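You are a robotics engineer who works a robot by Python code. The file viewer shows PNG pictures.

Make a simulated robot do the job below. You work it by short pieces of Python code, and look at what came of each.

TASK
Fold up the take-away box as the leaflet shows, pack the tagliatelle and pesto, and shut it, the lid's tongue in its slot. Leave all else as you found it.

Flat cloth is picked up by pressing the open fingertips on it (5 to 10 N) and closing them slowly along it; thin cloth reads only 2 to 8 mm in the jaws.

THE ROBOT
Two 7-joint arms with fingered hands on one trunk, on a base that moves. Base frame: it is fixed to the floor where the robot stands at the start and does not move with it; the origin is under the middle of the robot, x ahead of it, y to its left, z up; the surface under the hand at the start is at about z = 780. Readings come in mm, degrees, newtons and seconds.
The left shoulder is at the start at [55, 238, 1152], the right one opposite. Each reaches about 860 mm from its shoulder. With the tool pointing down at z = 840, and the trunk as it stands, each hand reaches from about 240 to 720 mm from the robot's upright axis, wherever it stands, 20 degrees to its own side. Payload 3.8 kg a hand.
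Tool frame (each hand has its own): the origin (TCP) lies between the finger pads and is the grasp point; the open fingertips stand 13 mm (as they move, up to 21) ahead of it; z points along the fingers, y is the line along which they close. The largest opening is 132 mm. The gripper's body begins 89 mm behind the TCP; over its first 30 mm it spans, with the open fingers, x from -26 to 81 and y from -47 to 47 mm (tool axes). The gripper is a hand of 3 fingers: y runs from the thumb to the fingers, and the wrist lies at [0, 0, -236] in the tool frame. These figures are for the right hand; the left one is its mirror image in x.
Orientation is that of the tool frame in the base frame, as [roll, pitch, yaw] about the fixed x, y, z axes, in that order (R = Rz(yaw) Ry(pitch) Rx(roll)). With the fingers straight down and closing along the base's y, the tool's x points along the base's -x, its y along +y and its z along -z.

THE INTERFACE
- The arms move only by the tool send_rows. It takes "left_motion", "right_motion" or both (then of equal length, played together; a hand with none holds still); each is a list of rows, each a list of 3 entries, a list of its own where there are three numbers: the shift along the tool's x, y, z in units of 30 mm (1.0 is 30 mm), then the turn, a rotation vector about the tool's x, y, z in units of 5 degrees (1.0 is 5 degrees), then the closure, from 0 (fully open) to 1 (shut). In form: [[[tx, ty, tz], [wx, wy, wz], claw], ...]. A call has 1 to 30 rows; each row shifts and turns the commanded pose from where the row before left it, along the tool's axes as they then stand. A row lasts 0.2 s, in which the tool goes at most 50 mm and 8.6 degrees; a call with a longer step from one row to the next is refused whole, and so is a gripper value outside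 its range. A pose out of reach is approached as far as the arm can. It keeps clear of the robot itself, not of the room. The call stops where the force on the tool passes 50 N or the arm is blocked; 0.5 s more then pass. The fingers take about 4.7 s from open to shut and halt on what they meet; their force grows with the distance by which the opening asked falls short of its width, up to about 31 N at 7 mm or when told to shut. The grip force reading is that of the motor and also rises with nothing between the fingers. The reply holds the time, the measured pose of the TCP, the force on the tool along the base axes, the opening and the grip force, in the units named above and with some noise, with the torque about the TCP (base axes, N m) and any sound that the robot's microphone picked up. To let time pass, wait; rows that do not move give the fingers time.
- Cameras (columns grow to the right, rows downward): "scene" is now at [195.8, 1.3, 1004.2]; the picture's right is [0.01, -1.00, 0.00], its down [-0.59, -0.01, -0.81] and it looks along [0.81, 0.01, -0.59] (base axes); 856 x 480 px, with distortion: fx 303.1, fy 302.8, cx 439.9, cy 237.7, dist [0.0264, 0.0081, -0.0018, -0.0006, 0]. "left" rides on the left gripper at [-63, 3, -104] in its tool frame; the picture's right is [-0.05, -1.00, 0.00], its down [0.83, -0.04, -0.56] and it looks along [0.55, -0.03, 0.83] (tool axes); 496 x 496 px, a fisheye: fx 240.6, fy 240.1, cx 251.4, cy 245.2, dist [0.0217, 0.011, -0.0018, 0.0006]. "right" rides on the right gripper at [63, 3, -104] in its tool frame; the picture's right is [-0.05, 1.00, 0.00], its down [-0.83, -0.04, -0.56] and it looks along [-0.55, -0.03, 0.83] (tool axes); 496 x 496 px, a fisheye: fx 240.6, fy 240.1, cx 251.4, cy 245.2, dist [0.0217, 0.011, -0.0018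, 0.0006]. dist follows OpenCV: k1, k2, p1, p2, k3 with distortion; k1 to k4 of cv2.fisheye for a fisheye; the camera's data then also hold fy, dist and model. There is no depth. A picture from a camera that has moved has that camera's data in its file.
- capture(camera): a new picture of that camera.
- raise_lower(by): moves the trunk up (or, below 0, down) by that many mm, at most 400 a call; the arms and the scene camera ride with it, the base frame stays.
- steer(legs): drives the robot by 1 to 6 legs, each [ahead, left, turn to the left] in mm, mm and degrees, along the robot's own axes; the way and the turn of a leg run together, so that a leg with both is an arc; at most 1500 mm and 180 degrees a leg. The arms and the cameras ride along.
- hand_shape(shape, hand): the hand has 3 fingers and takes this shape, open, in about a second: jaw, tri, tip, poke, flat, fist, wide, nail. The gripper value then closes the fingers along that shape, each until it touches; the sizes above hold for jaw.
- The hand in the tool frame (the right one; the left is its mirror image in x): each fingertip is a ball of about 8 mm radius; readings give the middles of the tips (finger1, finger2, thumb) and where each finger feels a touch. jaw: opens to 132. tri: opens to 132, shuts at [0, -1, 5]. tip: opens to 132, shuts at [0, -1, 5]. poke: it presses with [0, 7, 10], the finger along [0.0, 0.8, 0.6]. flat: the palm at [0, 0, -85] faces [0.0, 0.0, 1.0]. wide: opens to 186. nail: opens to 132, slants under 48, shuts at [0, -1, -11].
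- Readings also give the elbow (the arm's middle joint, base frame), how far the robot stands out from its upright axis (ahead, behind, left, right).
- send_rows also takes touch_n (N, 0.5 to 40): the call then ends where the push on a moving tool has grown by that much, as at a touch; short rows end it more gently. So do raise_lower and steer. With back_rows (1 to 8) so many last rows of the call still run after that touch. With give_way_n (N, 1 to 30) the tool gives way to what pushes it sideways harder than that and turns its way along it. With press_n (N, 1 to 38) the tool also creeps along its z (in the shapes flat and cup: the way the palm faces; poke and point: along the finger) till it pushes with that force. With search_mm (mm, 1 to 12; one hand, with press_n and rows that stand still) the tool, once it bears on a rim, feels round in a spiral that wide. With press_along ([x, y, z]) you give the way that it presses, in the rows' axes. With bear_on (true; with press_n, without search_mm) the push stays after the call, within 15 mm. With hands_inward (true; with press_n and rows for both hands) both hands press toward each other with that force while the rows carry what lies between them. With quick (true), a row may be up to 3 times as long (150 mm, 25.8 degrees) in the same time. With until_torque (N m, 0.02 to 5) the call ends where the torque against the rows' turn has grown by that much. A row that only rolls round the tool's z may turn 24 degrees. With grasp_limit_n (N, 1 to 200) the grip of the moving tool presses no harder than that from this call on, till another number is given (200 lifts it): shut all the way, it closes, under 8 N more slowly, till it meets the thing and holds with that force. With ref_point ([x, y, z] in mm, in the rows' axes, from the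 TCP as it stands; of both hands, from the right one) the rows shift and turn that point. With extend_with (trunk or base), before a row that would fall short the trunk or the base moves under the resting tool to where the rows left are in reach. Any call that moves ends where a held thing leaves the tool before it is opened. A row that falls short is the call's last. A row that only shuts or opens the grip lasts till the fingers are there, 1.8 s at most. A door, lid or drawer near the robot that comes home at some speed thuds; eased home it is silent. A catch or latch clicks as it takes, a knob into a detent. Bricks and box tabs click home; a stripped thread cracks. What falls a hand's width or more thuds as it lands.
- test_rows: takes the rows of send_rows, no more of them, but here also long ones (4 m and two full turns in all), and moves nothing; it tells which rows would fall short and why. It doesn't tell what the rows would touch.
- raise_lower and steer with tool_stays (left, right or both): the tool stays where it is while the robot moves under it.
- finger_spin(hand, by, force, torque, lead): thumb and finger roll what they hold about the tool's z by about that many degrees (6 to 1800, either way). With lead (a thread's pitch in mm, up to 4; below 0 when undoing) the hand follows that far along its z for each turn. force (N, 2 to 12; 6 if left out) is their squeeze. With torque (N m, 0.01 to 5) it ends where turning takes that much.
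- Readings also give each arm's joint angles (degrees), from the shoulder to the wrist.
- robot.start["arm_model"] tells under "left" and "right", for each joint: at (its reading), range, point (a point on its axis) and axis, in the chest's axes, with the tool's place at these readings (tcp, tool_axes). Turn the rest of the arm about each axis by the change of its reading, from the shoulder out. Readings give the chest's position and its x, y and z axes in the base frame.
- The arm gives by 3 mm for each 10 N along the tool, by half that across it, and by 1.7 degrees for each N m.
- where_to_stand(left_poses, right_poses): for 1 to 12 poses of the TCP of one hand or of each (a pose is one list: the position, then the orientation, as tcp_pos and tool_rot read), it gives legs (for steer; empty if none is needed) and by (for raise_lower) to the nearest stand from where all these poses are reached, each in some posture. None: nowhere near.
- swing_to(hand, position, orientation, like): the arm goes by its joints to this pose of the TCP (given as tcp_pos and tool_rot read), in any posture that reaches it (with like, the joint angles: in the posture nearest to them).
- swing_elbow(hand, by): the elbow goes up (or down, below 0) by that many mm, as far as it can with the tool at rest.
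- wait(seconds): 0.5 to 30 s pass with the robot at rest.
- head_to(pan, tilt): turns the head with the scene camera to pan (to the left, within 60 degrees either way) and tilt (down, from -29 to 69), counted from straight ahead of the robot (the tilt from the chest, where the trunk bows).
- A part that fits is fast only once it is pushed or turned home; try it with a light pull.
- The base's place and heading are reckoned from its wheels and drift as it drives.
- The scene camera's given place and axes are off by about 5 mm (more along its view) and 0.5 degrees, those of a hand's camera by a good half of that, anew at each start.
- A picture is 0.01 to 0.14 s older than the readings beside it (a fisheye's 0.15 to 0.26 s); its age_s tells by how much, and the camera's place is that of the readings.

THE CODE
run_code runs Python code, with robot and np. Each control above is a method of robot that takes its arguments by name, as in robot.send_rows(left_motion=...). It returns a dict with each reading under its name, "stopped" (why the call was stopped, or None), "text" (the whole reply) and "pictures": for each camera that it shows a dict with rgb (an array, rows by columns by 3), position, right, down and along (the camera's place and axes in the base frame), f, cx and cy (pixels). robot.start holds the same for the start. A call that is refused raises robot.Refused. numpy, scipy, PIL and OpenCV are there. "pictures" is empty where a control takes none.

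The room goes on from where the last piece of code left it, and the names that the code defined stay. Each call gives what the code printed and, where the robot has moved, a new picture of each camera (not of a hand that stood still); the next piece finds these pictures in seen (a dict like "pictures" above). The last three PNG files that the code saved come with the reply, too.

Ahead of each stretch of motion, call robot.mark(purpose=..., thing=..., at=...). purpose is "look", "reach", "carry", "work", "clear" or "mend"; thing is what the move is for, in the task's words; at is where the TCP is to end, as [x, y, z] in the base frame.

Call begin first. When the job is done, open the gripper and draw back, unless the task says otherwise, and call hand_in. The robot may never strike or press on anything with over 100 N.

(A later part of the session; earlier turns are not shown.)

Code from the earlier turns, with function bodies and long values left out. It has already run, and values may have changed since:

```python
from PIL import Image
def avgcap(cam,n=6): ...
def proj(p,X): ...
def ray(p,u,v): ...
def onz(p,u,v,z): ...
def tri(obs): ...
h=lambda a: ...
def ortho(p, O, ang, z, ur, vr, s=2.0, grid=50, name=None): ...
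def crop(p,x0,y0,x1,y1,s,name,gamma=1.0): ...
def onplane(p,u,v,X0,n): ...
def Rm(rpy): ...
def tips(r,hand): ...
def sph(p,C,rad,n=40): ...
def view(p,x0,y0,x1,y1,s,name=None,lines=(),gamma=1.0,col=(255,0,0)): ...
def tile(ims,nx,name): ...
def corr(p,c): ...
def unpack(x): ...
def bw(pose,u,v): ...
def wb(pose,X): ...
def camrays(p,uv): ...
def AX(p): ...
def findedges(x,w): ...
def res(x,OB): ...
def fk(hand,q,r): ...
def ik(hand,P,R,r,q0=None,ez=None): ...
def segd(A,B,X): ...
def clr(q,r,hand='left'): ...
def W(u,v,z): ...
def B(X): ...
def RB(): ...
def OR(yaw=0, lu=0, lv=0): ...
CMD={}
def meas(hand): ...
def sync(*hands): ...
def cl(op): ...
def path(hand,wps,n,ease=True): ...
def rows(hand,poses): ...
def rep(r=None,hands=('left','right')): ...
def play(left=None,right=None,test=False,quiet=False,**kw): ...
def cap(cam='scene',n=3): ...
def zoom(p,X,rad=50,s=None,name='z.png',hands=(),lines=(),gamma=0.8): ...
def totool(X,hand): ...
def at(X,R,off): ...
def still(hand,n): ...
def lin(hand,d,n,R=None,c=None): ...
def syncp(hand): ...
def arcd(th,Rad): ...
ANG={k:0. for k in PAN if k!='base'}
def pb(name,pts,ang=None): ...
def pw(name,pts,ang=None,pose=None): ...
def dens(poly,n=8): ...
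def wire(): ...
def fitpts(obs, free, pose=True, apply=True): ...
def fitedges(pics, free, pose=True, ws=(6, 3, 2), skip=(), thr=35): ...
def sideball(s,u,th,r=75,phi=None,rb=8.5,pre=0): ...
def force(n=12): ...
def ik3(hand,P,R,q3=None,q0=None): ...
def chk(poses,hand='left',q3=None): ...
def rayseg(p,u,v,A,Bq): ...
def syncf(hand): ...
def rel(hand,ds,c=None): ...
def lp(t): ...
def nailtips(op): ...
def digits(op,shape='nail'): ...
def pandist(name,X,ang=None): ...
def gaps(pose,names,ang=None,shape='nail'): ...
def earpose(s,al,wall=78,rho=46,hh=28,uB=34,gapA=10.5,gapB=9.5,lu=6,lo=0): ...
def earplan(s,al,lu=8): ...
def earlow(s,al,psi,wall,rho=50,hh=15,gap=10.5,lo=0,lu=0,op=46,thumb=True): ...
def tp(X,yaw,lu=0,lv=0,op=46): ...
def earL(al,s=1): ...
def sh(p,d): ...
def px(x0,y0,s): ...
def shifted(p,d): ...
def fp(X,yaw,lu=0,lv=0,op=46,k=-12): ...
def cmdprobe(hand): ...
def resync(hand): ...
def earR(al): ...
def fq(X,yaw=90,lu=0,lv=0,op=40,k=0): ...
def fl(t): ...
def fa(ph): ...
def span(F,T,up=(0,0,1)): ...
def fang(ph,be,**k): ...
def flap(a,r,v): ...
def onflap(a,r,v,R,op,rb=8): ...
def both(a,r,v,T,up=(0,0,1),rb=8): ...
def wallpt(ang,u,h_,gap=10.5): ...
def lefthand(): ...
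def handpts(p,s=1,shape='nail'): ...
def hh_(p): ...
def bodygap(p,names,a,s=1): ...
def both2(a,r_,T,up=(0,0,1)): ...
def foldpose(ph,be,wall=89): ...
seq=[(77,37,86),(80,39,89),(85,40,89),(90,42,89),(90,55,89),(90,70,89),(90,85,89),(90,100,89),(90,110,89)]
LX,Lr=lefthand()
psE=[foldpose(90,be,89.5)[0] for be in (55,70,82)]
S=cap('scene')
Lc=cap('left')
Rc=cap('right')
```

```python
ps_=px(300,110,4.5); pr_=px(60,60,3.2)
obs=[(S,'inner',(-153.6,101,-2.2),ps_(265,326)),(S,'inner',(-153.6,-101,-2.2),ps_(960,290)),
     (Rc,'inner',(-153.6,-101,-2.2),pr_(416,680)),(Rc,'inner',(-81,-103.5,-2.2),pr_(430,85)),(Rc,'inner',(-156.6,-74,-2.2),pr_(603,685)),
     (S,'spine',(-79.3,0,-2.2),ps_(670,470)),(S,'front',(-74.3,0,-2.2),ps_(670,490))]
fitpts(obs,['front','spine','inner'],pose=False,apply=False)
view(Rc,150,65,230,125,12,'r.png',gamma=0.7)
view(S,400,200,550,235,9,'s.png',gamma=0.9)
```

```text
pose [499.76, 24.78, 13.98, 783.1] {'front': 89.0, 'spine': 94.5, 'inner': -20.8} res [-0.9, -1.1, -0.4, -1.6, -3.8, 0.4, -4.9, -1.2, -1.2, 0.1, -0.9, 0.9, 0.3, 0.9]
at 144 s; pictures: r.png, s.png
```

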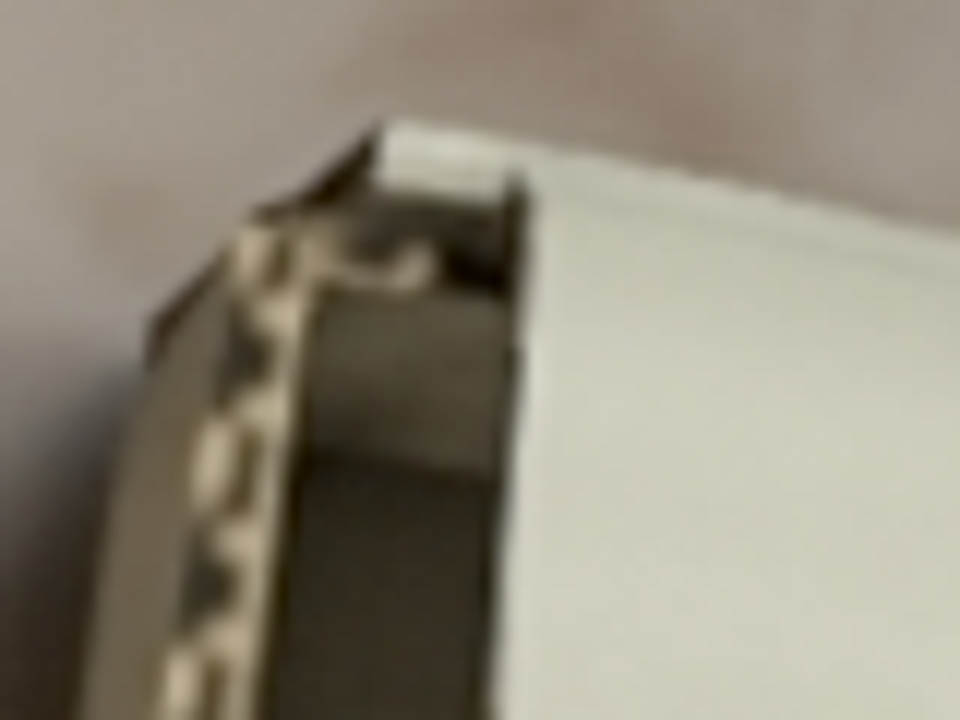

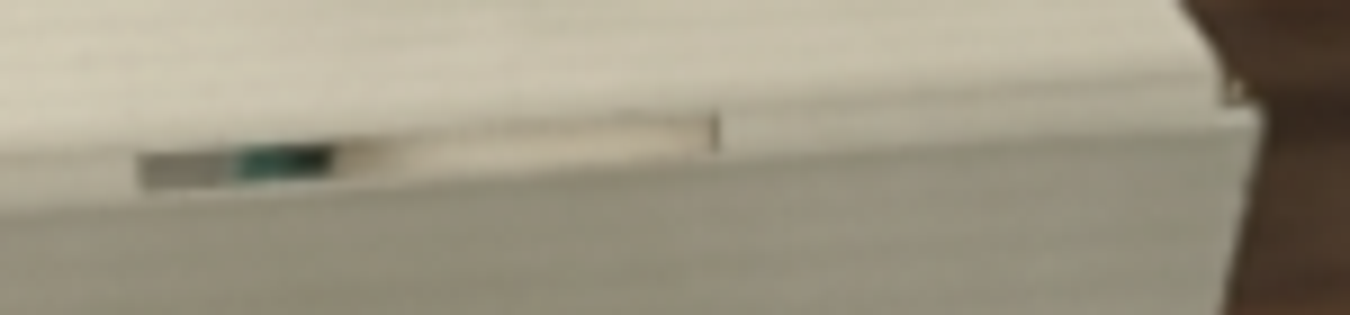

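```python
R_=RB().T@CMD['right'][1]
print(R_.round(2))
f1=np.array([12.5,63.0,4.8])
def inpose(be,r_,yaw,lu,lv,wall=89.5,du=0,dz=0):
    R=OR(yaw,lu,lv); b=np.radians(be)
    u=7+r_*np.sin(b)-9.1*np.cos(b)+du; z=76+r_*np.cos(b)+9.1*np.sin(b)+dz
    pts,rad=digits(110)[2]; pts=np.concatenate([np.linspace(pts[i],pts[i+1],4) for i in range(len(pts)-1)]); rad=np.repeat(rad[:-1],4)
    P=at(W(u,0,z),R,f1); X=B(P+pts@R.T)
    vo=-108.5-np.clip(X[:,2],0,75)/np.tan(np.radians(wall))
    hz=np.clip(X[:,2]-75,0,None); m=hz<rad
    dv=(vo[m]-np.sqrt(rad[m]**2-hz[m]**2)-X[m,1]).min()
    return (at(W(u,dv,z),R,f1),R,cl(110))
seq=[(92,41,17,2,-21),(108,45,18,3,-17),(124,50,19,4,-13),(140,54,20,6,-9),(153,56,20,8,-6),(165,56,20,9,-5),(180,54,20,10,-5)]
psF=[inpose(*s) for s in seq]
LX,Lr=lefthand()
for s,p in zip(seq,psF):
    a=fang(90,s[0],sideR=89.5); X,r_=handpts(p)
    dd=(np.linalg.norm(X[:,None]-LX[None],axis=2)-r_[:,None]-Lr[None]).min()
    print(s[0],'tcp',B(p[0]).round(0),'thumb',B(p[0]+p[1]@nailtips(110)[0]).round(0),'f1',B(p[0]+p[1]@f1).round(0),gaps(p,['inner','spine','sideR'],a),bodygap(p,['inner','sideR'],a),'hands %.0f'%dd)
play(right=path('right',psF,16),test=True)
print(gaps((*meas('right'),cl(110)),['sideR'],ANG))
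```

```text
[[-1.  -0.2 -0.1]
 [-0.3  0.9  0.4]
 [-0.   0.4 -0.9]]
92 tcp [ 78. -63.  67.] thumb [  96. -117.   41.] f1 [48. -9. 84.] {'inner': ['-6@0', '-3@0', '25@5'], 'spine': ['35@0', '58@0', '85@6'], 'sideR': ['80@13', '85@13', '-0@0']} [59, 61] hands 33
108 tcp [ 84. -62.  57.] thumb [ 102. -117.   35.] f1 [53. -7. 71.] {'inner': ['-4@0', '4@0', '26@2'], 'spine': ['38@2', '61@2', '89@10'], 'sideR': ['76@13', '81@14', '-0@0']} [62, 54] hands 30
124 tcp [ 86. -61.  46.] thumb [ 105. -117.   26.] f1 [54. -6. 56.] {'inner': ['-3@0', '10@0', '33@1'], 'spine': ['38@3', '61@3', '90@11'], 'sideR': ['71@14', '76@15', '-0@0']} [56, 46] hands 28
140 tcp [ 82. -60.  33.] thumb [ 102. -117.   17.] f1 [49. -5. 40.] {'inner': ['-2@0', '14@0', '40@0'], 'spine': ['35@5', '57@5', '86@12'], 'sideR': ['66@15', '72@15', '-0@0']} [49, 36] hands 31
153 tcp [ 74. -65.  25.] thumb [  94. -123.   11.] f1 [ 41. -10.  30.] {'inner': ['-2@0', '17@0', '47@0'], 'spine': ['29@6', '52@6', '79@12'], 'sideR': ['60@15', '65@15', '0@10']} [44, 29] hands 36
165 tcp [ 64. -69.  19.] thumb [  84. -128.    6.] f1 [ 30. -14.  24.] {'inner': ['-1@0', '19@0', '52@0'], 'spine': ['20@7', '43@7', '70@13'], 'sideR': ['55@15', '60@15', '-0@11']} [39, 23] hands 42
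180 tcp [ 49. -71.  16.] thumb [  69. -130.    3.] f1 [ 16. -17.  22.] {'inner': ['-1@0', '21@0', '56@13'], 'spine': ['8@8', '30@8', '57@13'], 'sideR': ['51@15', '57@15', '-0@12']} [37, 20] hands 46
every row is in reach
right fingertips at the last pose, as now bent (base frame): [[520.0, 12.0, 805.0], [539.0, 27.0, 802.0], [599.0, -86.0, 785.0]]
{'sideR': ['86@12', '89@13', '2@0']}
at 144 s; pictures: scene
```

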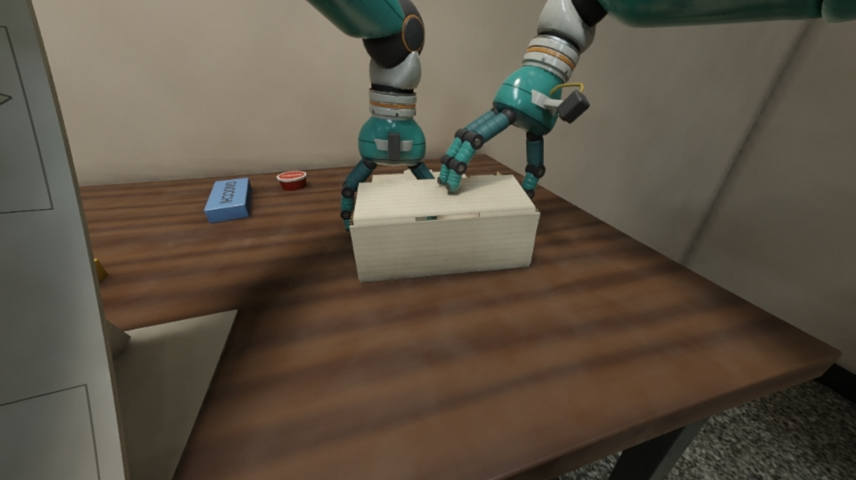

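```python
seq=[(92,41,17,2,-21,89),(108,45,18,3,-17,89),(124,50,19,4,-12,89),(140,54,20,6,-7,88.5),(152,56,20,8,-3,88.5),(163,56,20,9,0,88.5)]
psF=[inpose(*s) for s in seq]
print([B(p[0]+p[1]@nailtips(110)[0]).round(0) for p in psF])
robot.mark(purpose='work',thing='take-away box, inner wall',at=psF[-1][0].round(0).tolist())
r=play(right=path('right',psF,16))
S=cap('scene');Lc=cap('left');Rc=cap('right')
ANG.update(fang(90,163,sideR=89))
view(S,300,110,600,320,4.5,'s.png',wire())
view(Rc,60,60,440,440,3.2,'r.png',wire(),gamma=0.8)
view(Lc,150,270,470,460,4,'l.png',wire(),gamma=0.7)
```

```text
[array([  96., -118.,   41.]), array([ 102., -118.,   35.]), array([ 105., -117.,   28.]), array([ 102., -118.,   21.]), array([  95., -124.,   18.]), array([  86., -128.,   17.])]
t 147.2 stopped None
  left tcp [125.4  65.5  19.3] err [ 5.  -2.2  8.4] F [ 0.9  2.5 17.7] op 104.2 gf 0.0 
     tips [[136.0, 127.3, 20.0], [112.5, 125.0, 19.6], [126.3, 4.7, 9.9]] q [110.8, 25.5, -124.1, 51.1, -52.9, 62.0, -39.2]
  right tcp [ 67.7 -70.   24.6] err [ 2.  -0.5 -0. ] F [5.1 1.6 0.9] op 107.6 gf 0.0 
     tips [[34.8, -13.9, 24.7], [58.4, -6.5, 21.2], [88.4, -130.6, 17.3]] q [92.8, 10.5, -58.7, 29.2, 72.2, -92.6, -87.8]
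  Lelbow [381.9, 226.5, 1177.4] clr [131.9 116.  263. ] chest [11.4, 0.9, 1150.2]
  >> left_still pressing with: 17
  >> left_touch: [-, [12.4, 49.0, -51.3], [2.4, -68.5, 12.6]]
  >> right_touch: [[15.3, 68.6, 12.5], -, -]
  >> right joints allow a turn about the tool's z of: [260.0, -80.0]
at 147 s; pictures: scene, right, s.png, r.png, l.png
```

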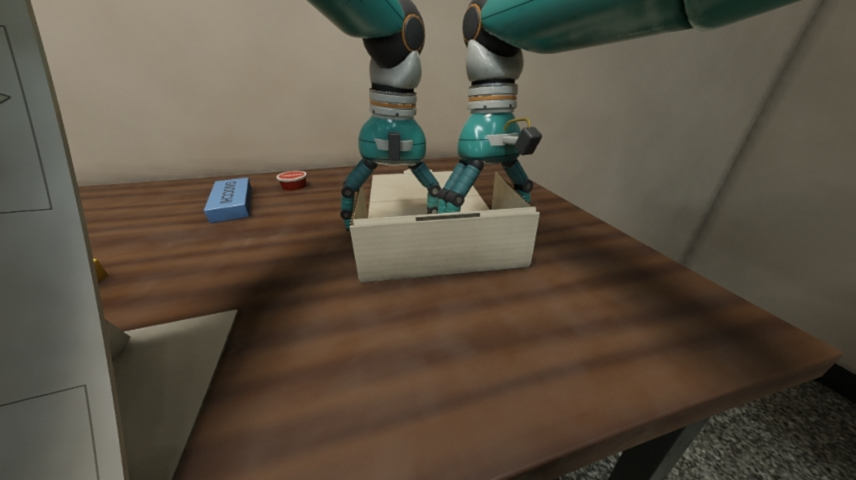

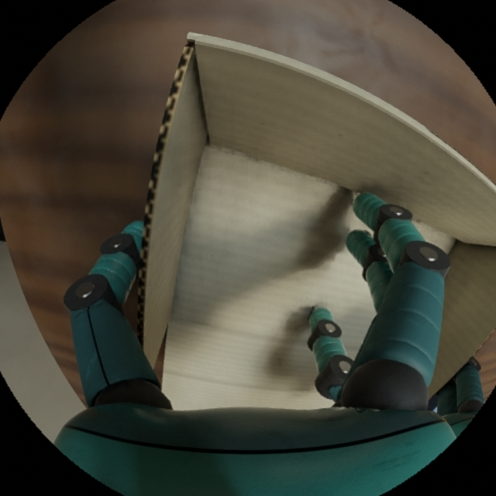

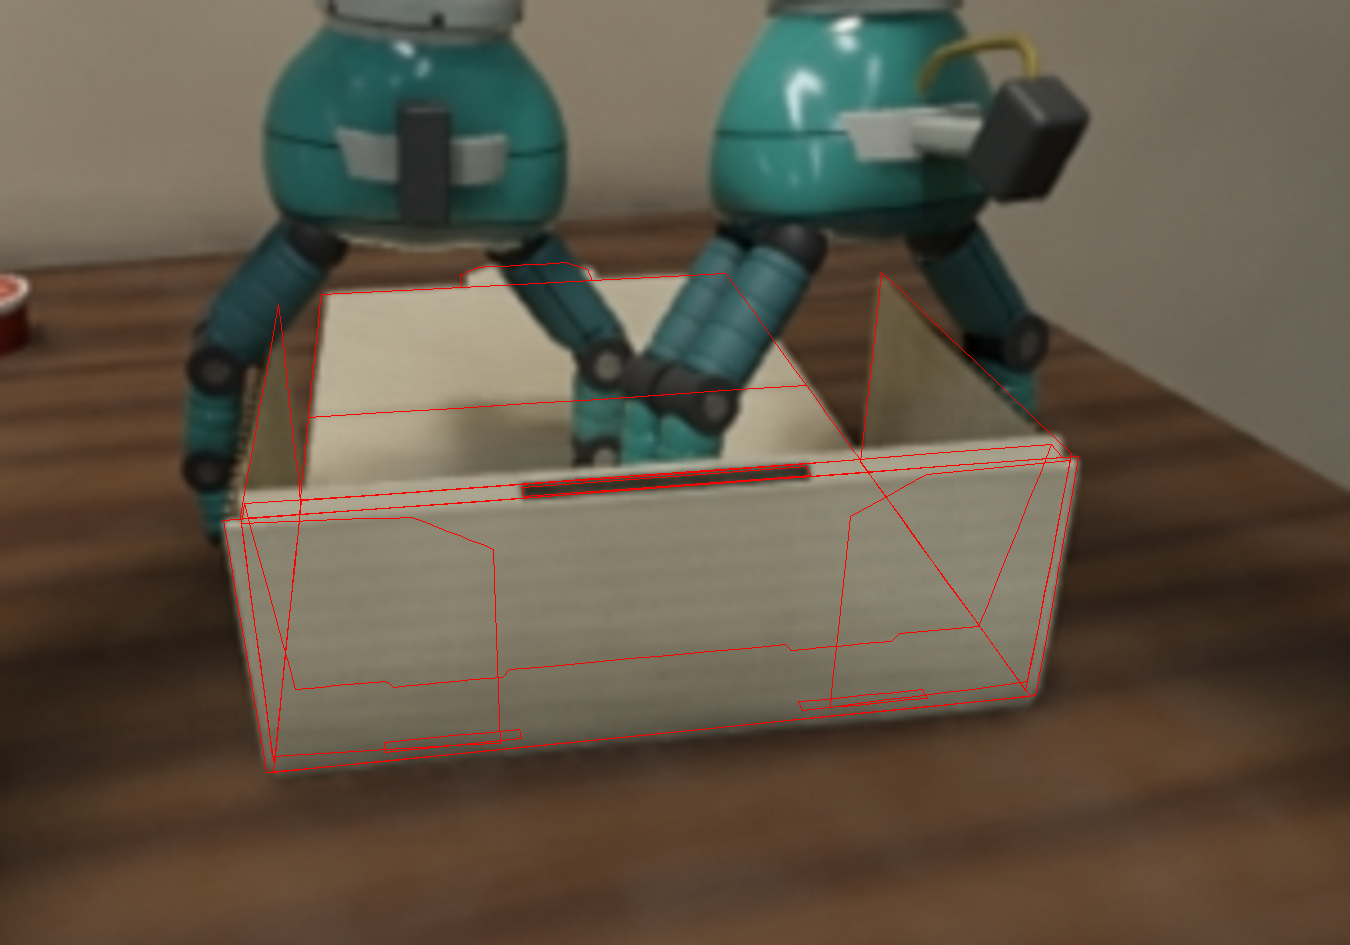

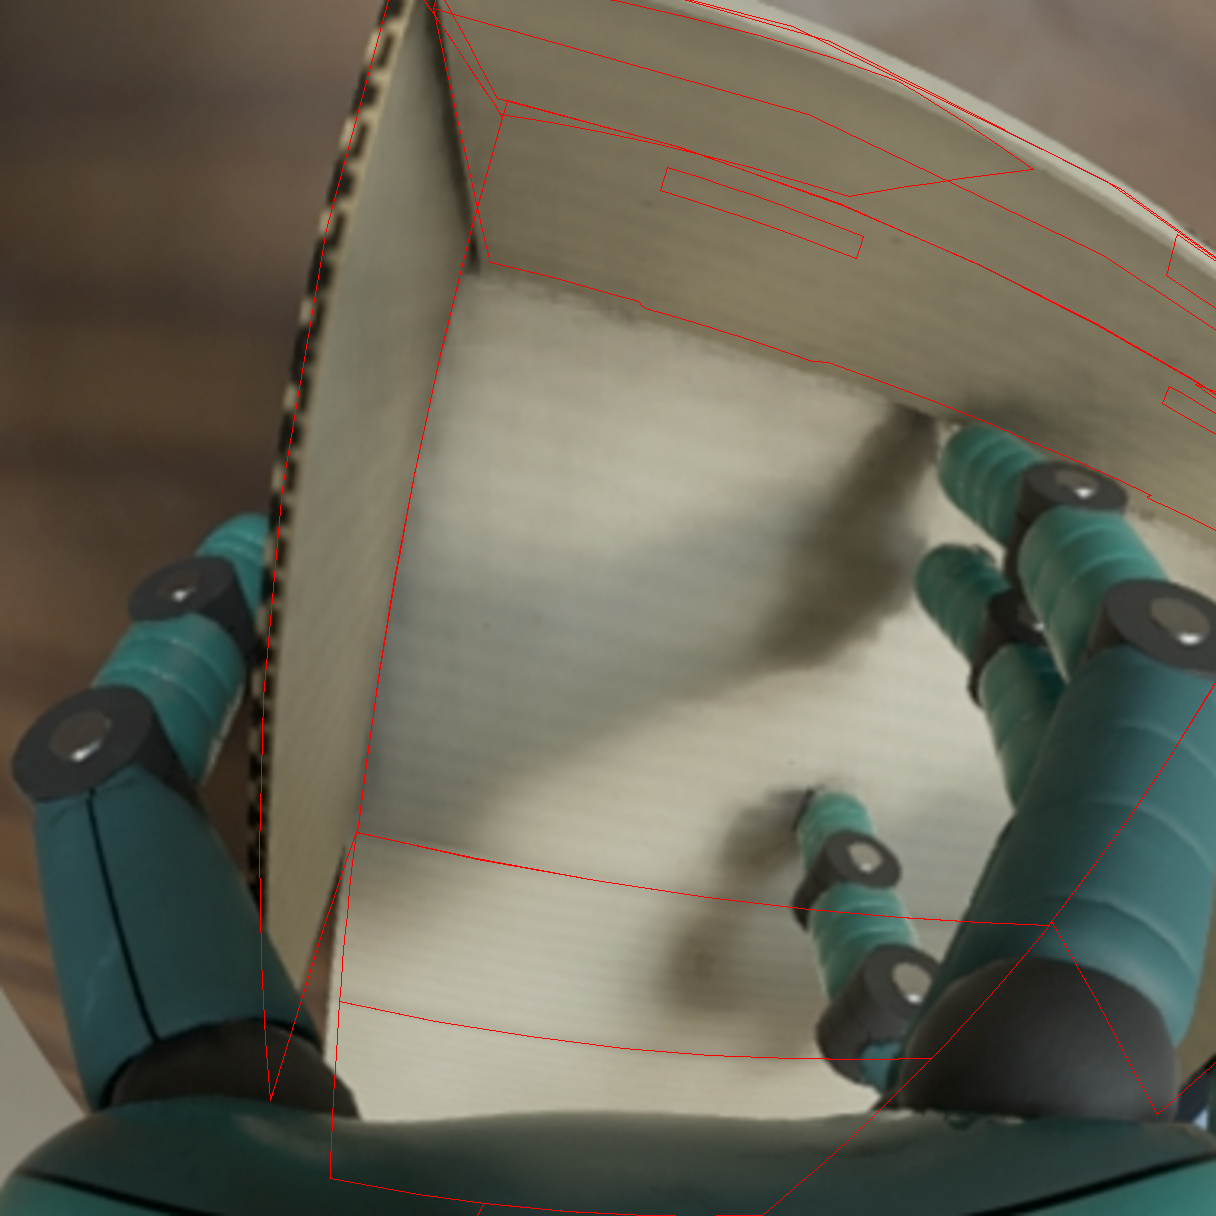

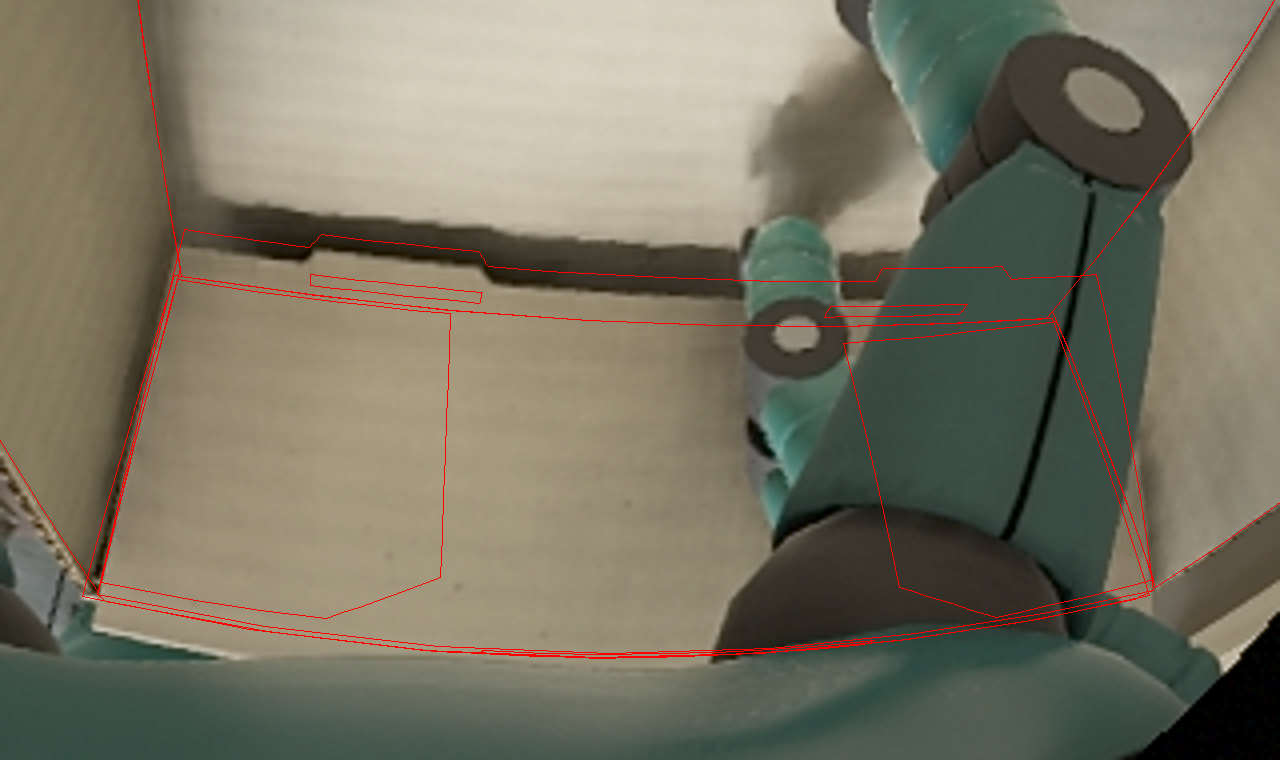

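```python
a=view(Rc,170,20,230,70,12,None,gamma=0.8); b=view(Lc,150,395,210,445,12,None,gamma=0.7)
c=view(S,342,208,382,241,18,None); d=view(S,512,196,552,229,18,None)
im=Image.new('RGB',(1440,1200)); im.paste(a,(0,0)); im.paste(b,(720,0)); im.paste(c,(0,600)); im.paste(d,(720,600)); im.save('z.png')
view(Rc,380,90,496,220,9,'r.png',gamma=0.8)
print(B(np.array(Rc['position'])),B(np.array(Lc['position'])),B(np.array(S['position'])))
```

```text
[ 24.2 -87.8 137.1] [185.2  57.5 118.5] [-298.7   58.1  226.7]
at 147 s; pictures: z.png, r.png
```

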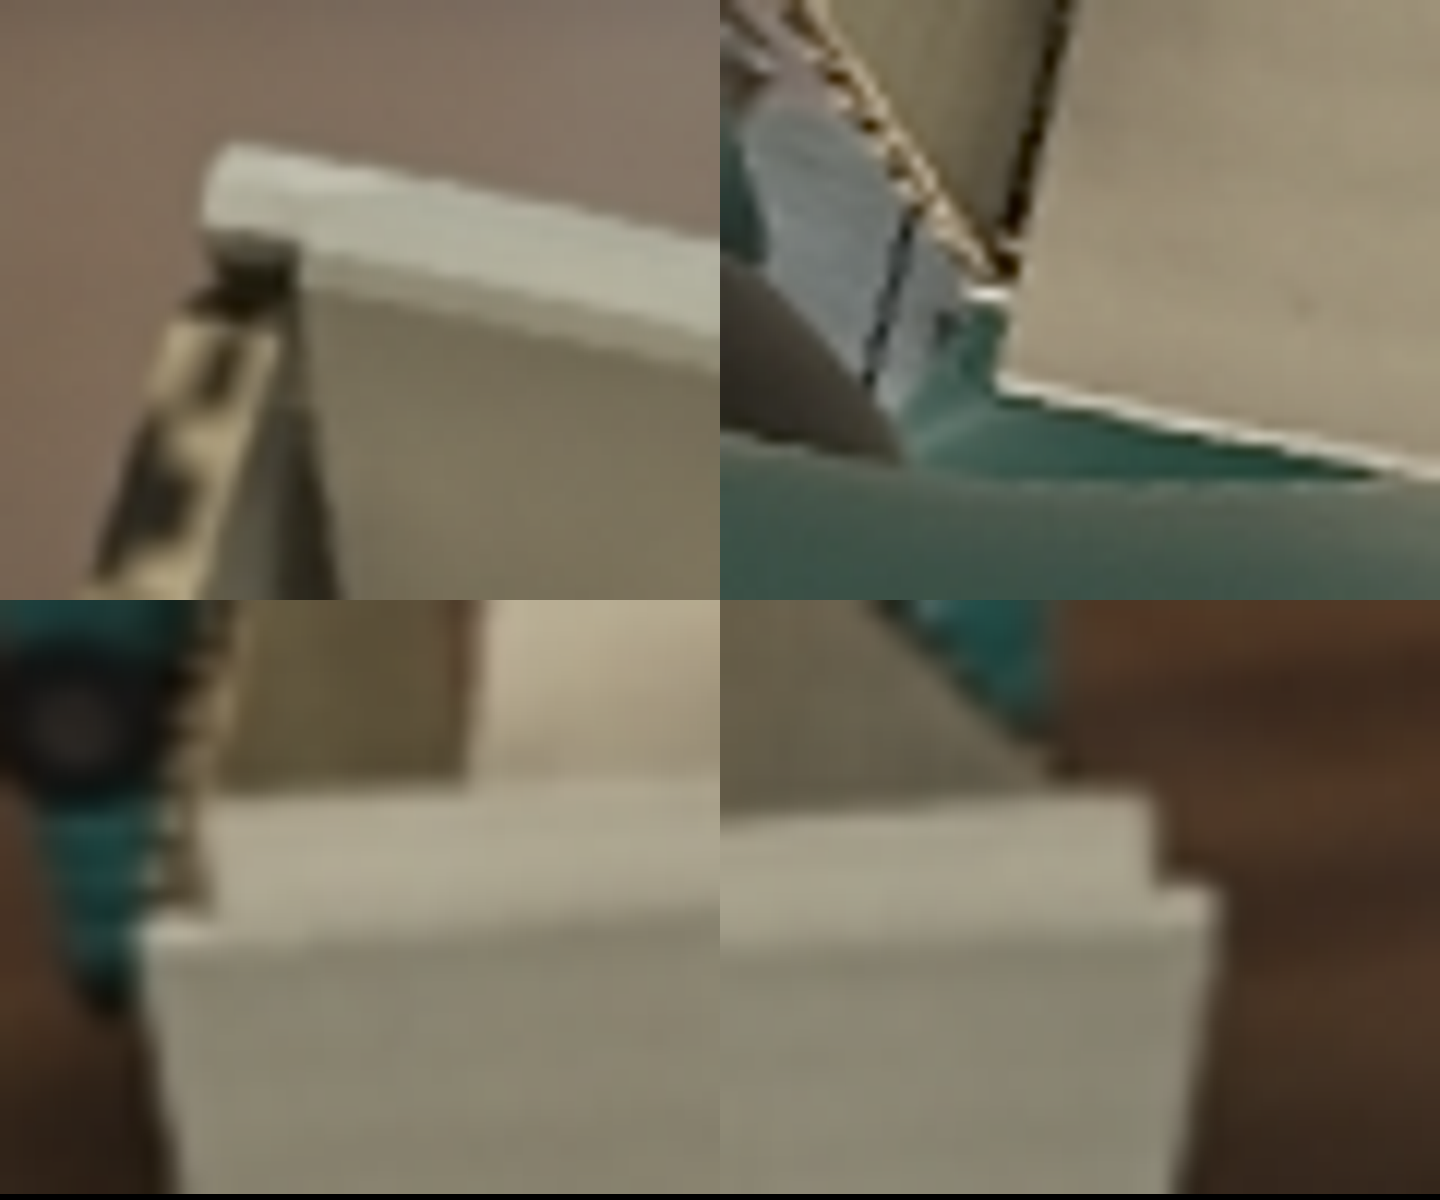

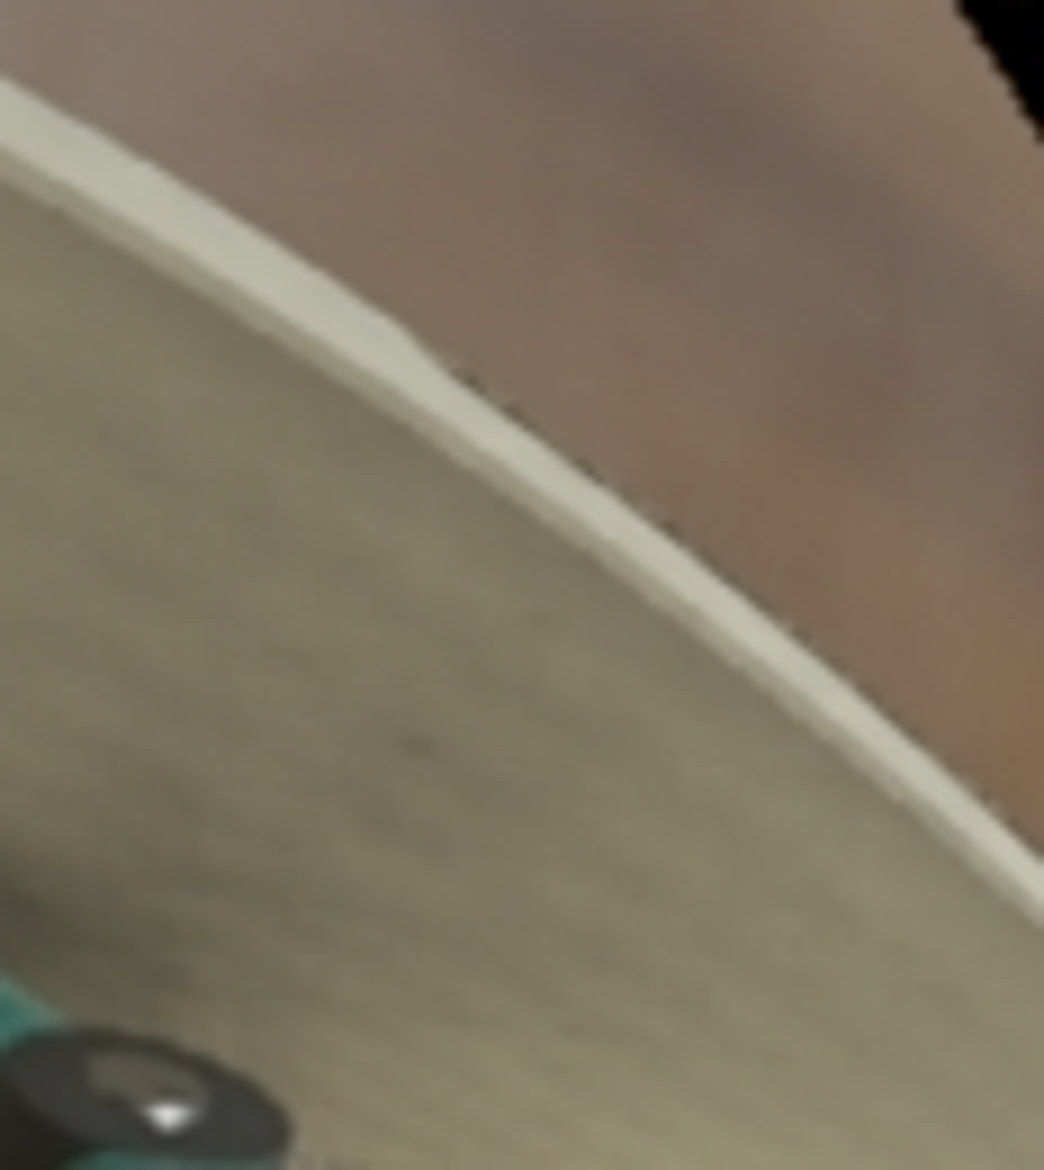

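```python
psG=[inpose(171,54.5,20,9,0.5,88.5,du=-1),inpose(180,53,20,9,1,88.5,du=-3)]
robot.mark(purpose='work',thing='take-away box, inner wall against the ears',at=psG[-1][0].round(0).tolist())
r=play(right=path('right',psG,7))
def look3(sb=(300,110,600,320,4.5),rb=(100,0,496,340,3.2),lb=(150,270,470,460,4),w=True):
    global S,Lc,Rc
    S=cap('scene');Lc=cap('left');Rc=cap('right'); L=wire() if w else ()
    if sb: view(S,*sb,'s.png',L)
    if rb: view(Rc,*rb,'r.png',L,gamma=0.8)
    if lb: view(Lc,*lb,'l.png',L,gamma=0.7)
look3(w=False)
```

```text
t 149.0 stopped None
  left tcp [122.5  63.7  17.6] err [ 2.1 -3.9  6.7] F [-5.9 -0.2 14.5] op 104.1 gf 0.1 
     tips [[134.4, 125.3, 18.1], [110.9, 123.5, 18.1], [122.4, 1.5, 8.6]] q [110.9, 25.6, -123.9, 51.9, -52.8, 62.0, -39.9]
  right tcp [ 51.8 -70.8  23.8] err [ 5.  -0.1  0.3] F [12.7  0.6 -1.3] op 109.6 gf 0.1 
     tips [[20.8, -16.6, 20.9], [43.3, -7.2, 19.1], [71.7, -131.7, 17.9]] q [89.1, 15.9, -58.8, 43.8, 71.1, -94.8, -79.3]
  Lelbow [380.8, 228.5, 1176.0] clr [132.3 116.1 262.4] chest [11.8, 0.8, 1150.1]
  >> left_still pressing with: 17
  >> left_touch: [-, -, [-1.3, -68.7, 11.5]]
  >> right_touch: [[16.3, 64.6, 13.8], -, -]
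  >> right joints allow a turn about the tool's z of: [260.0, -90.0]
at 149 s; pictures: scene, right, left, s.png, r.png, l.png
```

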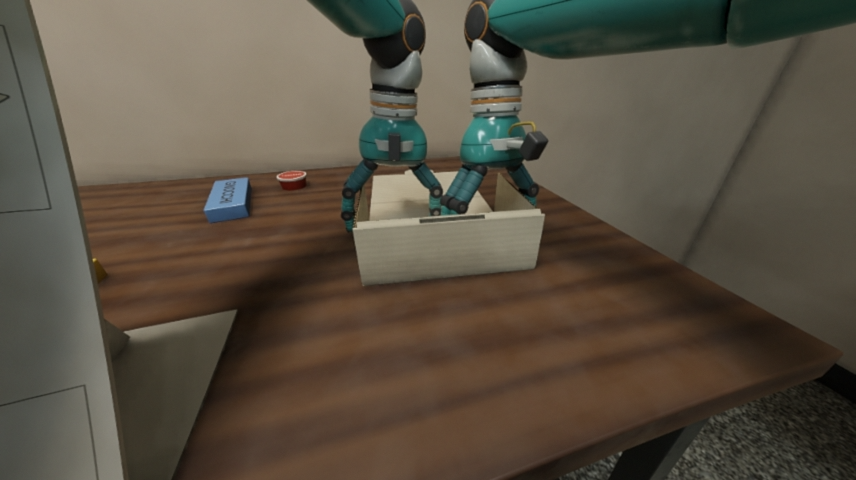

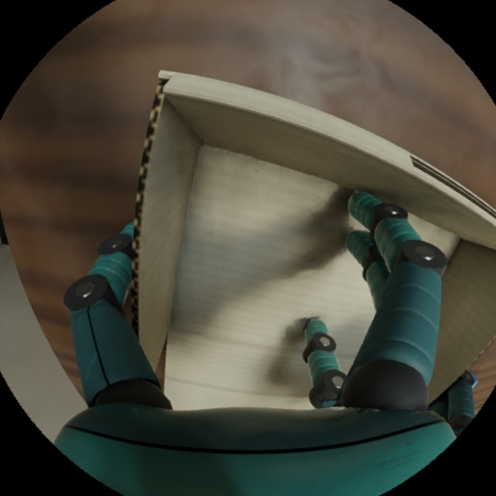

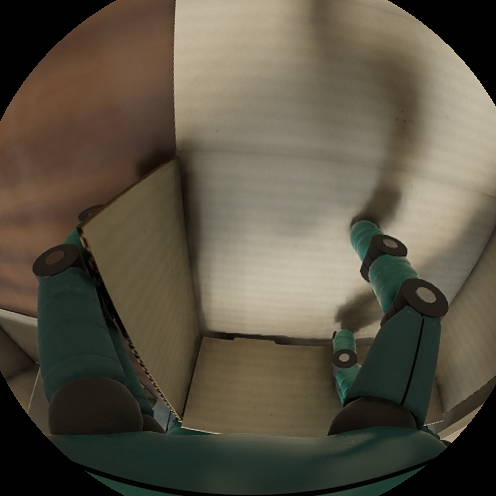

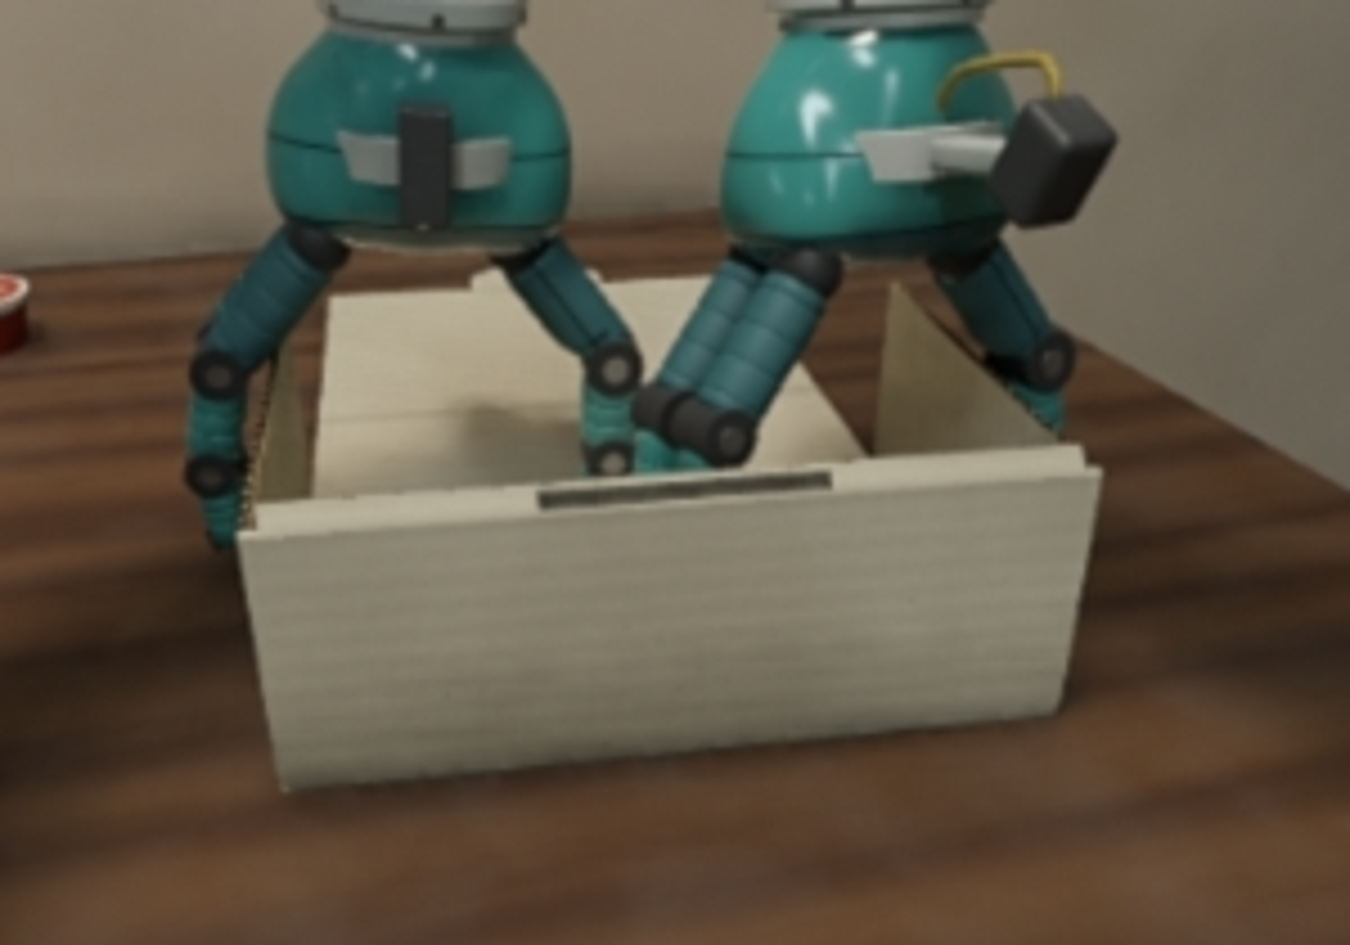

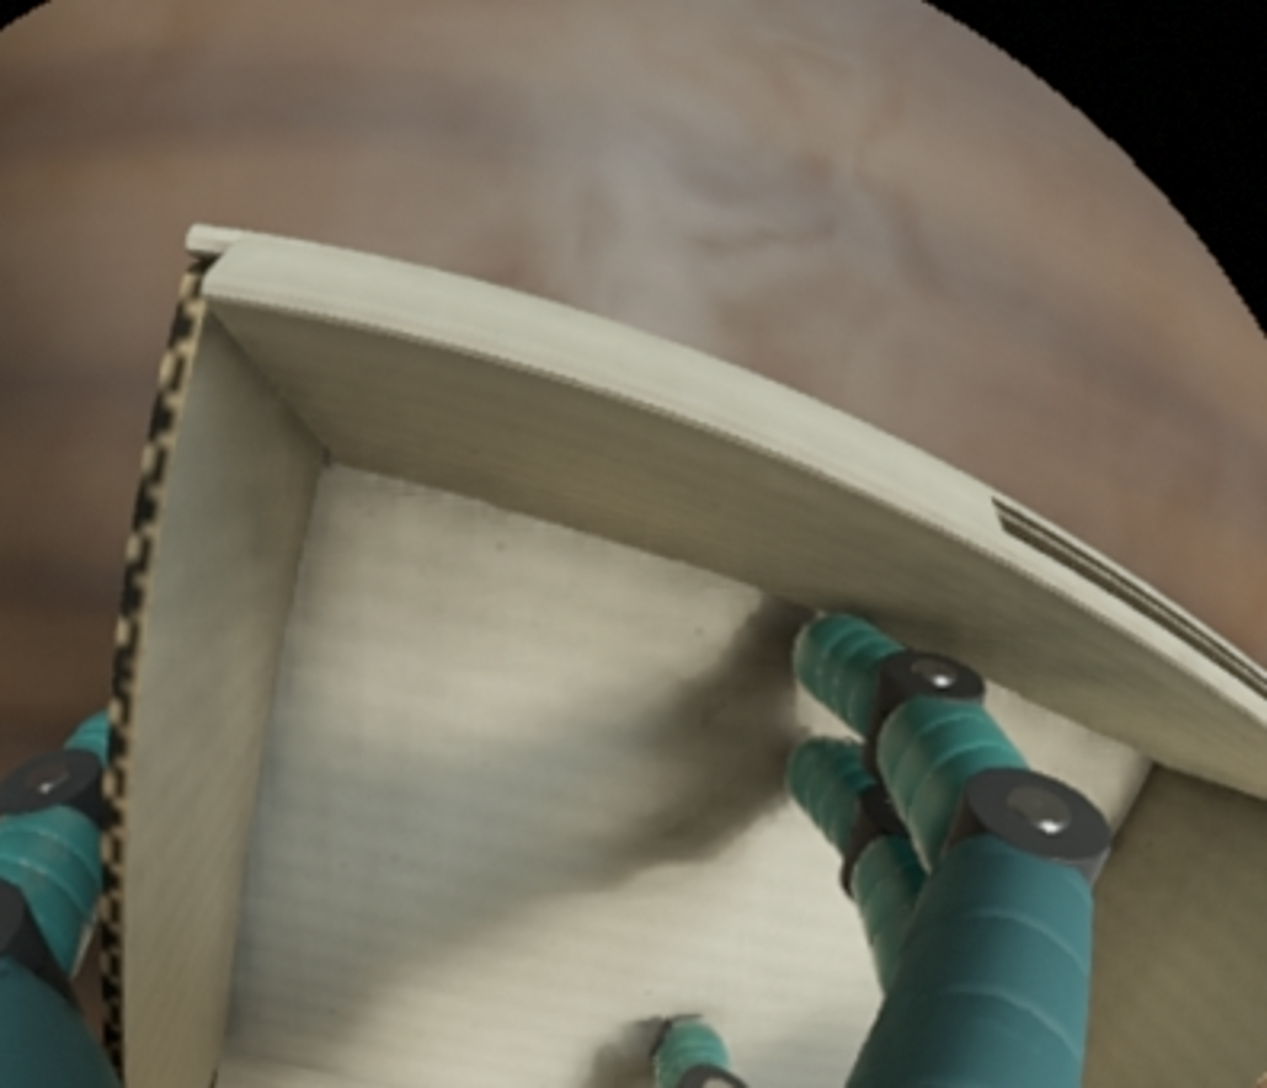

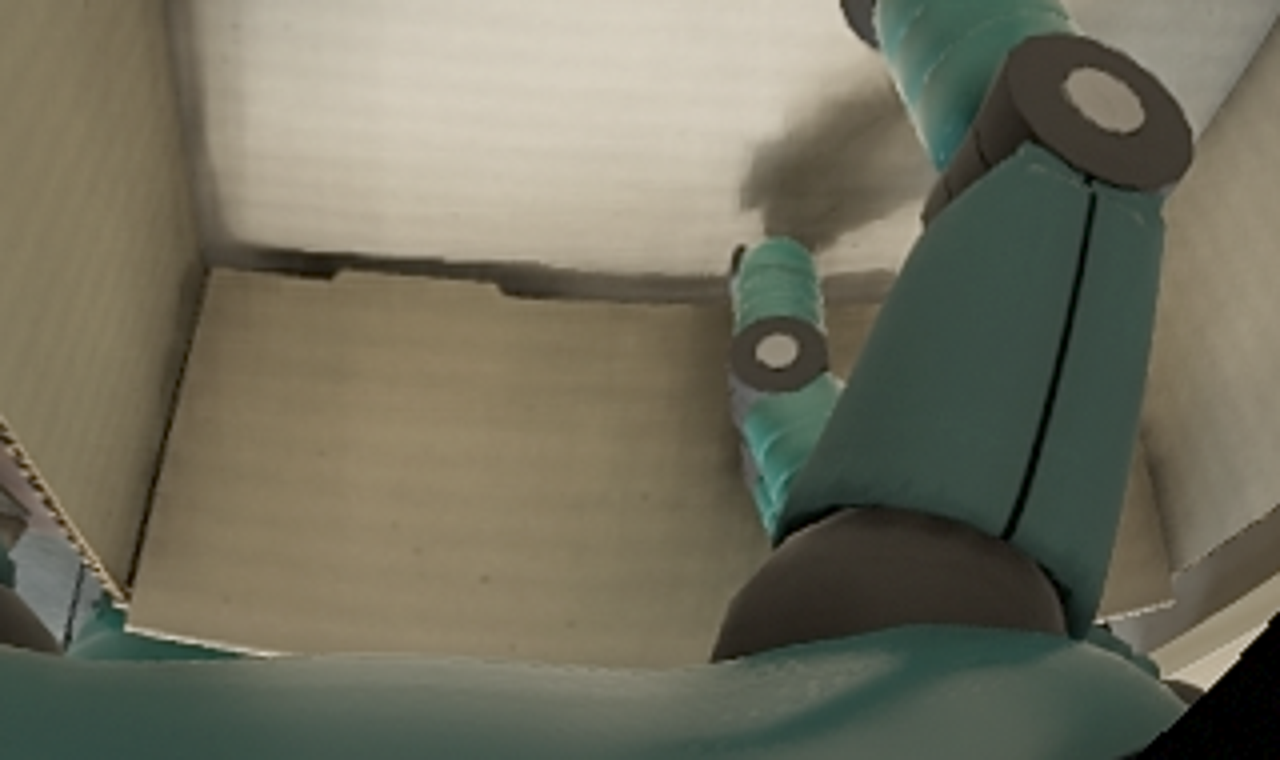

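```python
R=OR(20,10,3)
p=(at(W(21,-14,14),R,f1),R,cl(110))
print(B(CMD['right'][0]+CMD['right'][1]@f1),B(p[0]+R@np.array([-11.9,63,4.8])),B(p[0]+R@nailtips(110)[0]),gaps(p,['sideR'],ANG))
robot.mark(purpose='work',thing='take-away box, hold inner wall and floor',at=p[0].round(0).tolist())
r=play(right=path('right',[p],5))
r=play(right=lin('right',sh(p,[0,0,-6]),5) if False else path('right',[sh(p,[0,0,-6])],5,ease=False),touch_n=7)
resync('right'); rep()
look3(w=False)
```

```text
[ 13.1 -15.9  23. ] [43.5 -5.8  9.6] [  75.5 -127.9   10.7] {'sideR': ['64@15', '69@15', '-7@10']}
t 150.5 stopped None
  left tcp [121.6  62.   19.7] err [ 1.2 -5.7  8.8] F [-4.8  0.3 17.4] op 104.2 gf 0.0 
     tips [[133.3, 123.6, 20.1], [109.8, 121.7, 19.9], [121.7, 1.6, 9.6]] q [110.8, 25.5, -123.8, 51.4, -52.8, 62.0, -40.0]
  right tcp [ 56.  -71.5  18.7] err [ 1.1 -2.8  2.9] F [ 1.2 -4.3  5.5] op 110.3 gf 0.1 
     tips [[21.5, -13.4, 18.2], [46.2, -8.3, 12.2], [77.2, -133.3, 14.2]] q [91.5, 11.2, -59.9, 33.6, 70.4, -94.3, -84.4]
  Lelbow [379.9, 228.5, 1176.6] clr [132.2 115.8 262. ] chest [10.1, 0.8, 1149.9]
  >> left_still pressing with: 17
  >> left_touch: [-, -, [0.3, -67.8, 13.0]]
  >> right_touch: [[16.4, 71.2, 12.1], -, [-3.2, -46.0, -55.0]]
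  >> right joints allow a turn about the tool's z of: [260.0, -80.0]
t 152.2 stopped stopped in row 5 (right hand): the force on the tool changed by as much as was asked; the commanded pose now lies on the row's line, as far along as the tool got
  left tcp [121.6  62.5  19.2] err [ 1.2 -5.1  8.3] F [-5.7 -0.9 16.6] op 104.0 gf 0.0 
     tips [[133.3, 124.1, 19.7], [109.8, 122.2, 19.5], [121.1, 1.0, 10.1]] q [110.8, 25.4, -123.9, 51.5, -52.9, 62.1, -39.8]
  right tcp [ 58.2 -74.   16.4] err [ 3.3 -5.3  6.6] F [ 1.8 -1.1  2.8] op 109.7 gf 0.1 
     tips [[26.1, -19.9, 13.2], [49.0, -10.8, 9.3], [78.1, -134.0, 11.9]] q [91.3, 11.2, -60.0, 33.6, 69.9, -93.7, -84.0]
  Lelbow [379.9, 228.5, 1176.6] clr [131.6 115.2 261.8] chest [10.4, 1.1, 1149.8]
  >> left_still pressing with: 17
  >> left_touch: [-, -, [-0.3, -67.5, 12.1]]
  >> right_touch: [[16.9, 66.5, 9.6], -, [-3.7, -42.6, -58.8]]
  >> right joints allow a turn about the tool's z of: [260.0, -80.0]
  >> stopped in row 5 (right hand): the force on the tool changed by as much as was asked; the commanded pose now lies on the row's line, as far along as the tool got
t 152.2 stopped stopped in row 5 (right hand): the force on the tool changed by as much as was asked; the commanded pose now lies on the row's line, as far along as the tool got
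  left tcp [121.6  62.5  19.2] err [ 1.2 -5.1  8.3] F [-5.7 -0.9 16.6] op 104.0 gf 0.0 
     tips [[133.3, 124.1, 19.7], [109.8, 122.2, 19.5], [121.1, 1.0, 10.1]] q [110.8, 25.4, -123.9, 51.5, -52.9, 62.1, -39.8]
  right tcp [ 58.2 -74.   16.4] err [ 1.3 -2.6  1.6] F [ 1.8 -1.1  2.8] op 109.7 gf 0.1 
     tips [[26.1, -19.9, 13.2], [49.0, -10.8, 9.3], [78.1, -134.0, 11.9]] q [91.3, 11.2, -60.0, 33.6, 69.9, -93.7, -84.0]
  Lelbow [379.9, 228.5, 1176.6] clr [131.6 115.2 261.8] chest [10.4, 1.1, 1149.8]
  >> left_still pressing with: 17
  >> left_touch: [-, -, [-0.3, -67.5, 12.1]]
  >> right_touch: [[16.9, 66.5, 9.6], -, [-3.7, -42.6, -58.8]]
  >> right joints allow a turn about the tool's z of: [260.0, -80.0]
  >> stopped in row 5 (right hand): the force on the tool changed by as much as was asked; the commanded pose now lies on the row's line, as far along as the tool got
at 152 s; pictures: scene, right, s.png, r.png, l.png
```

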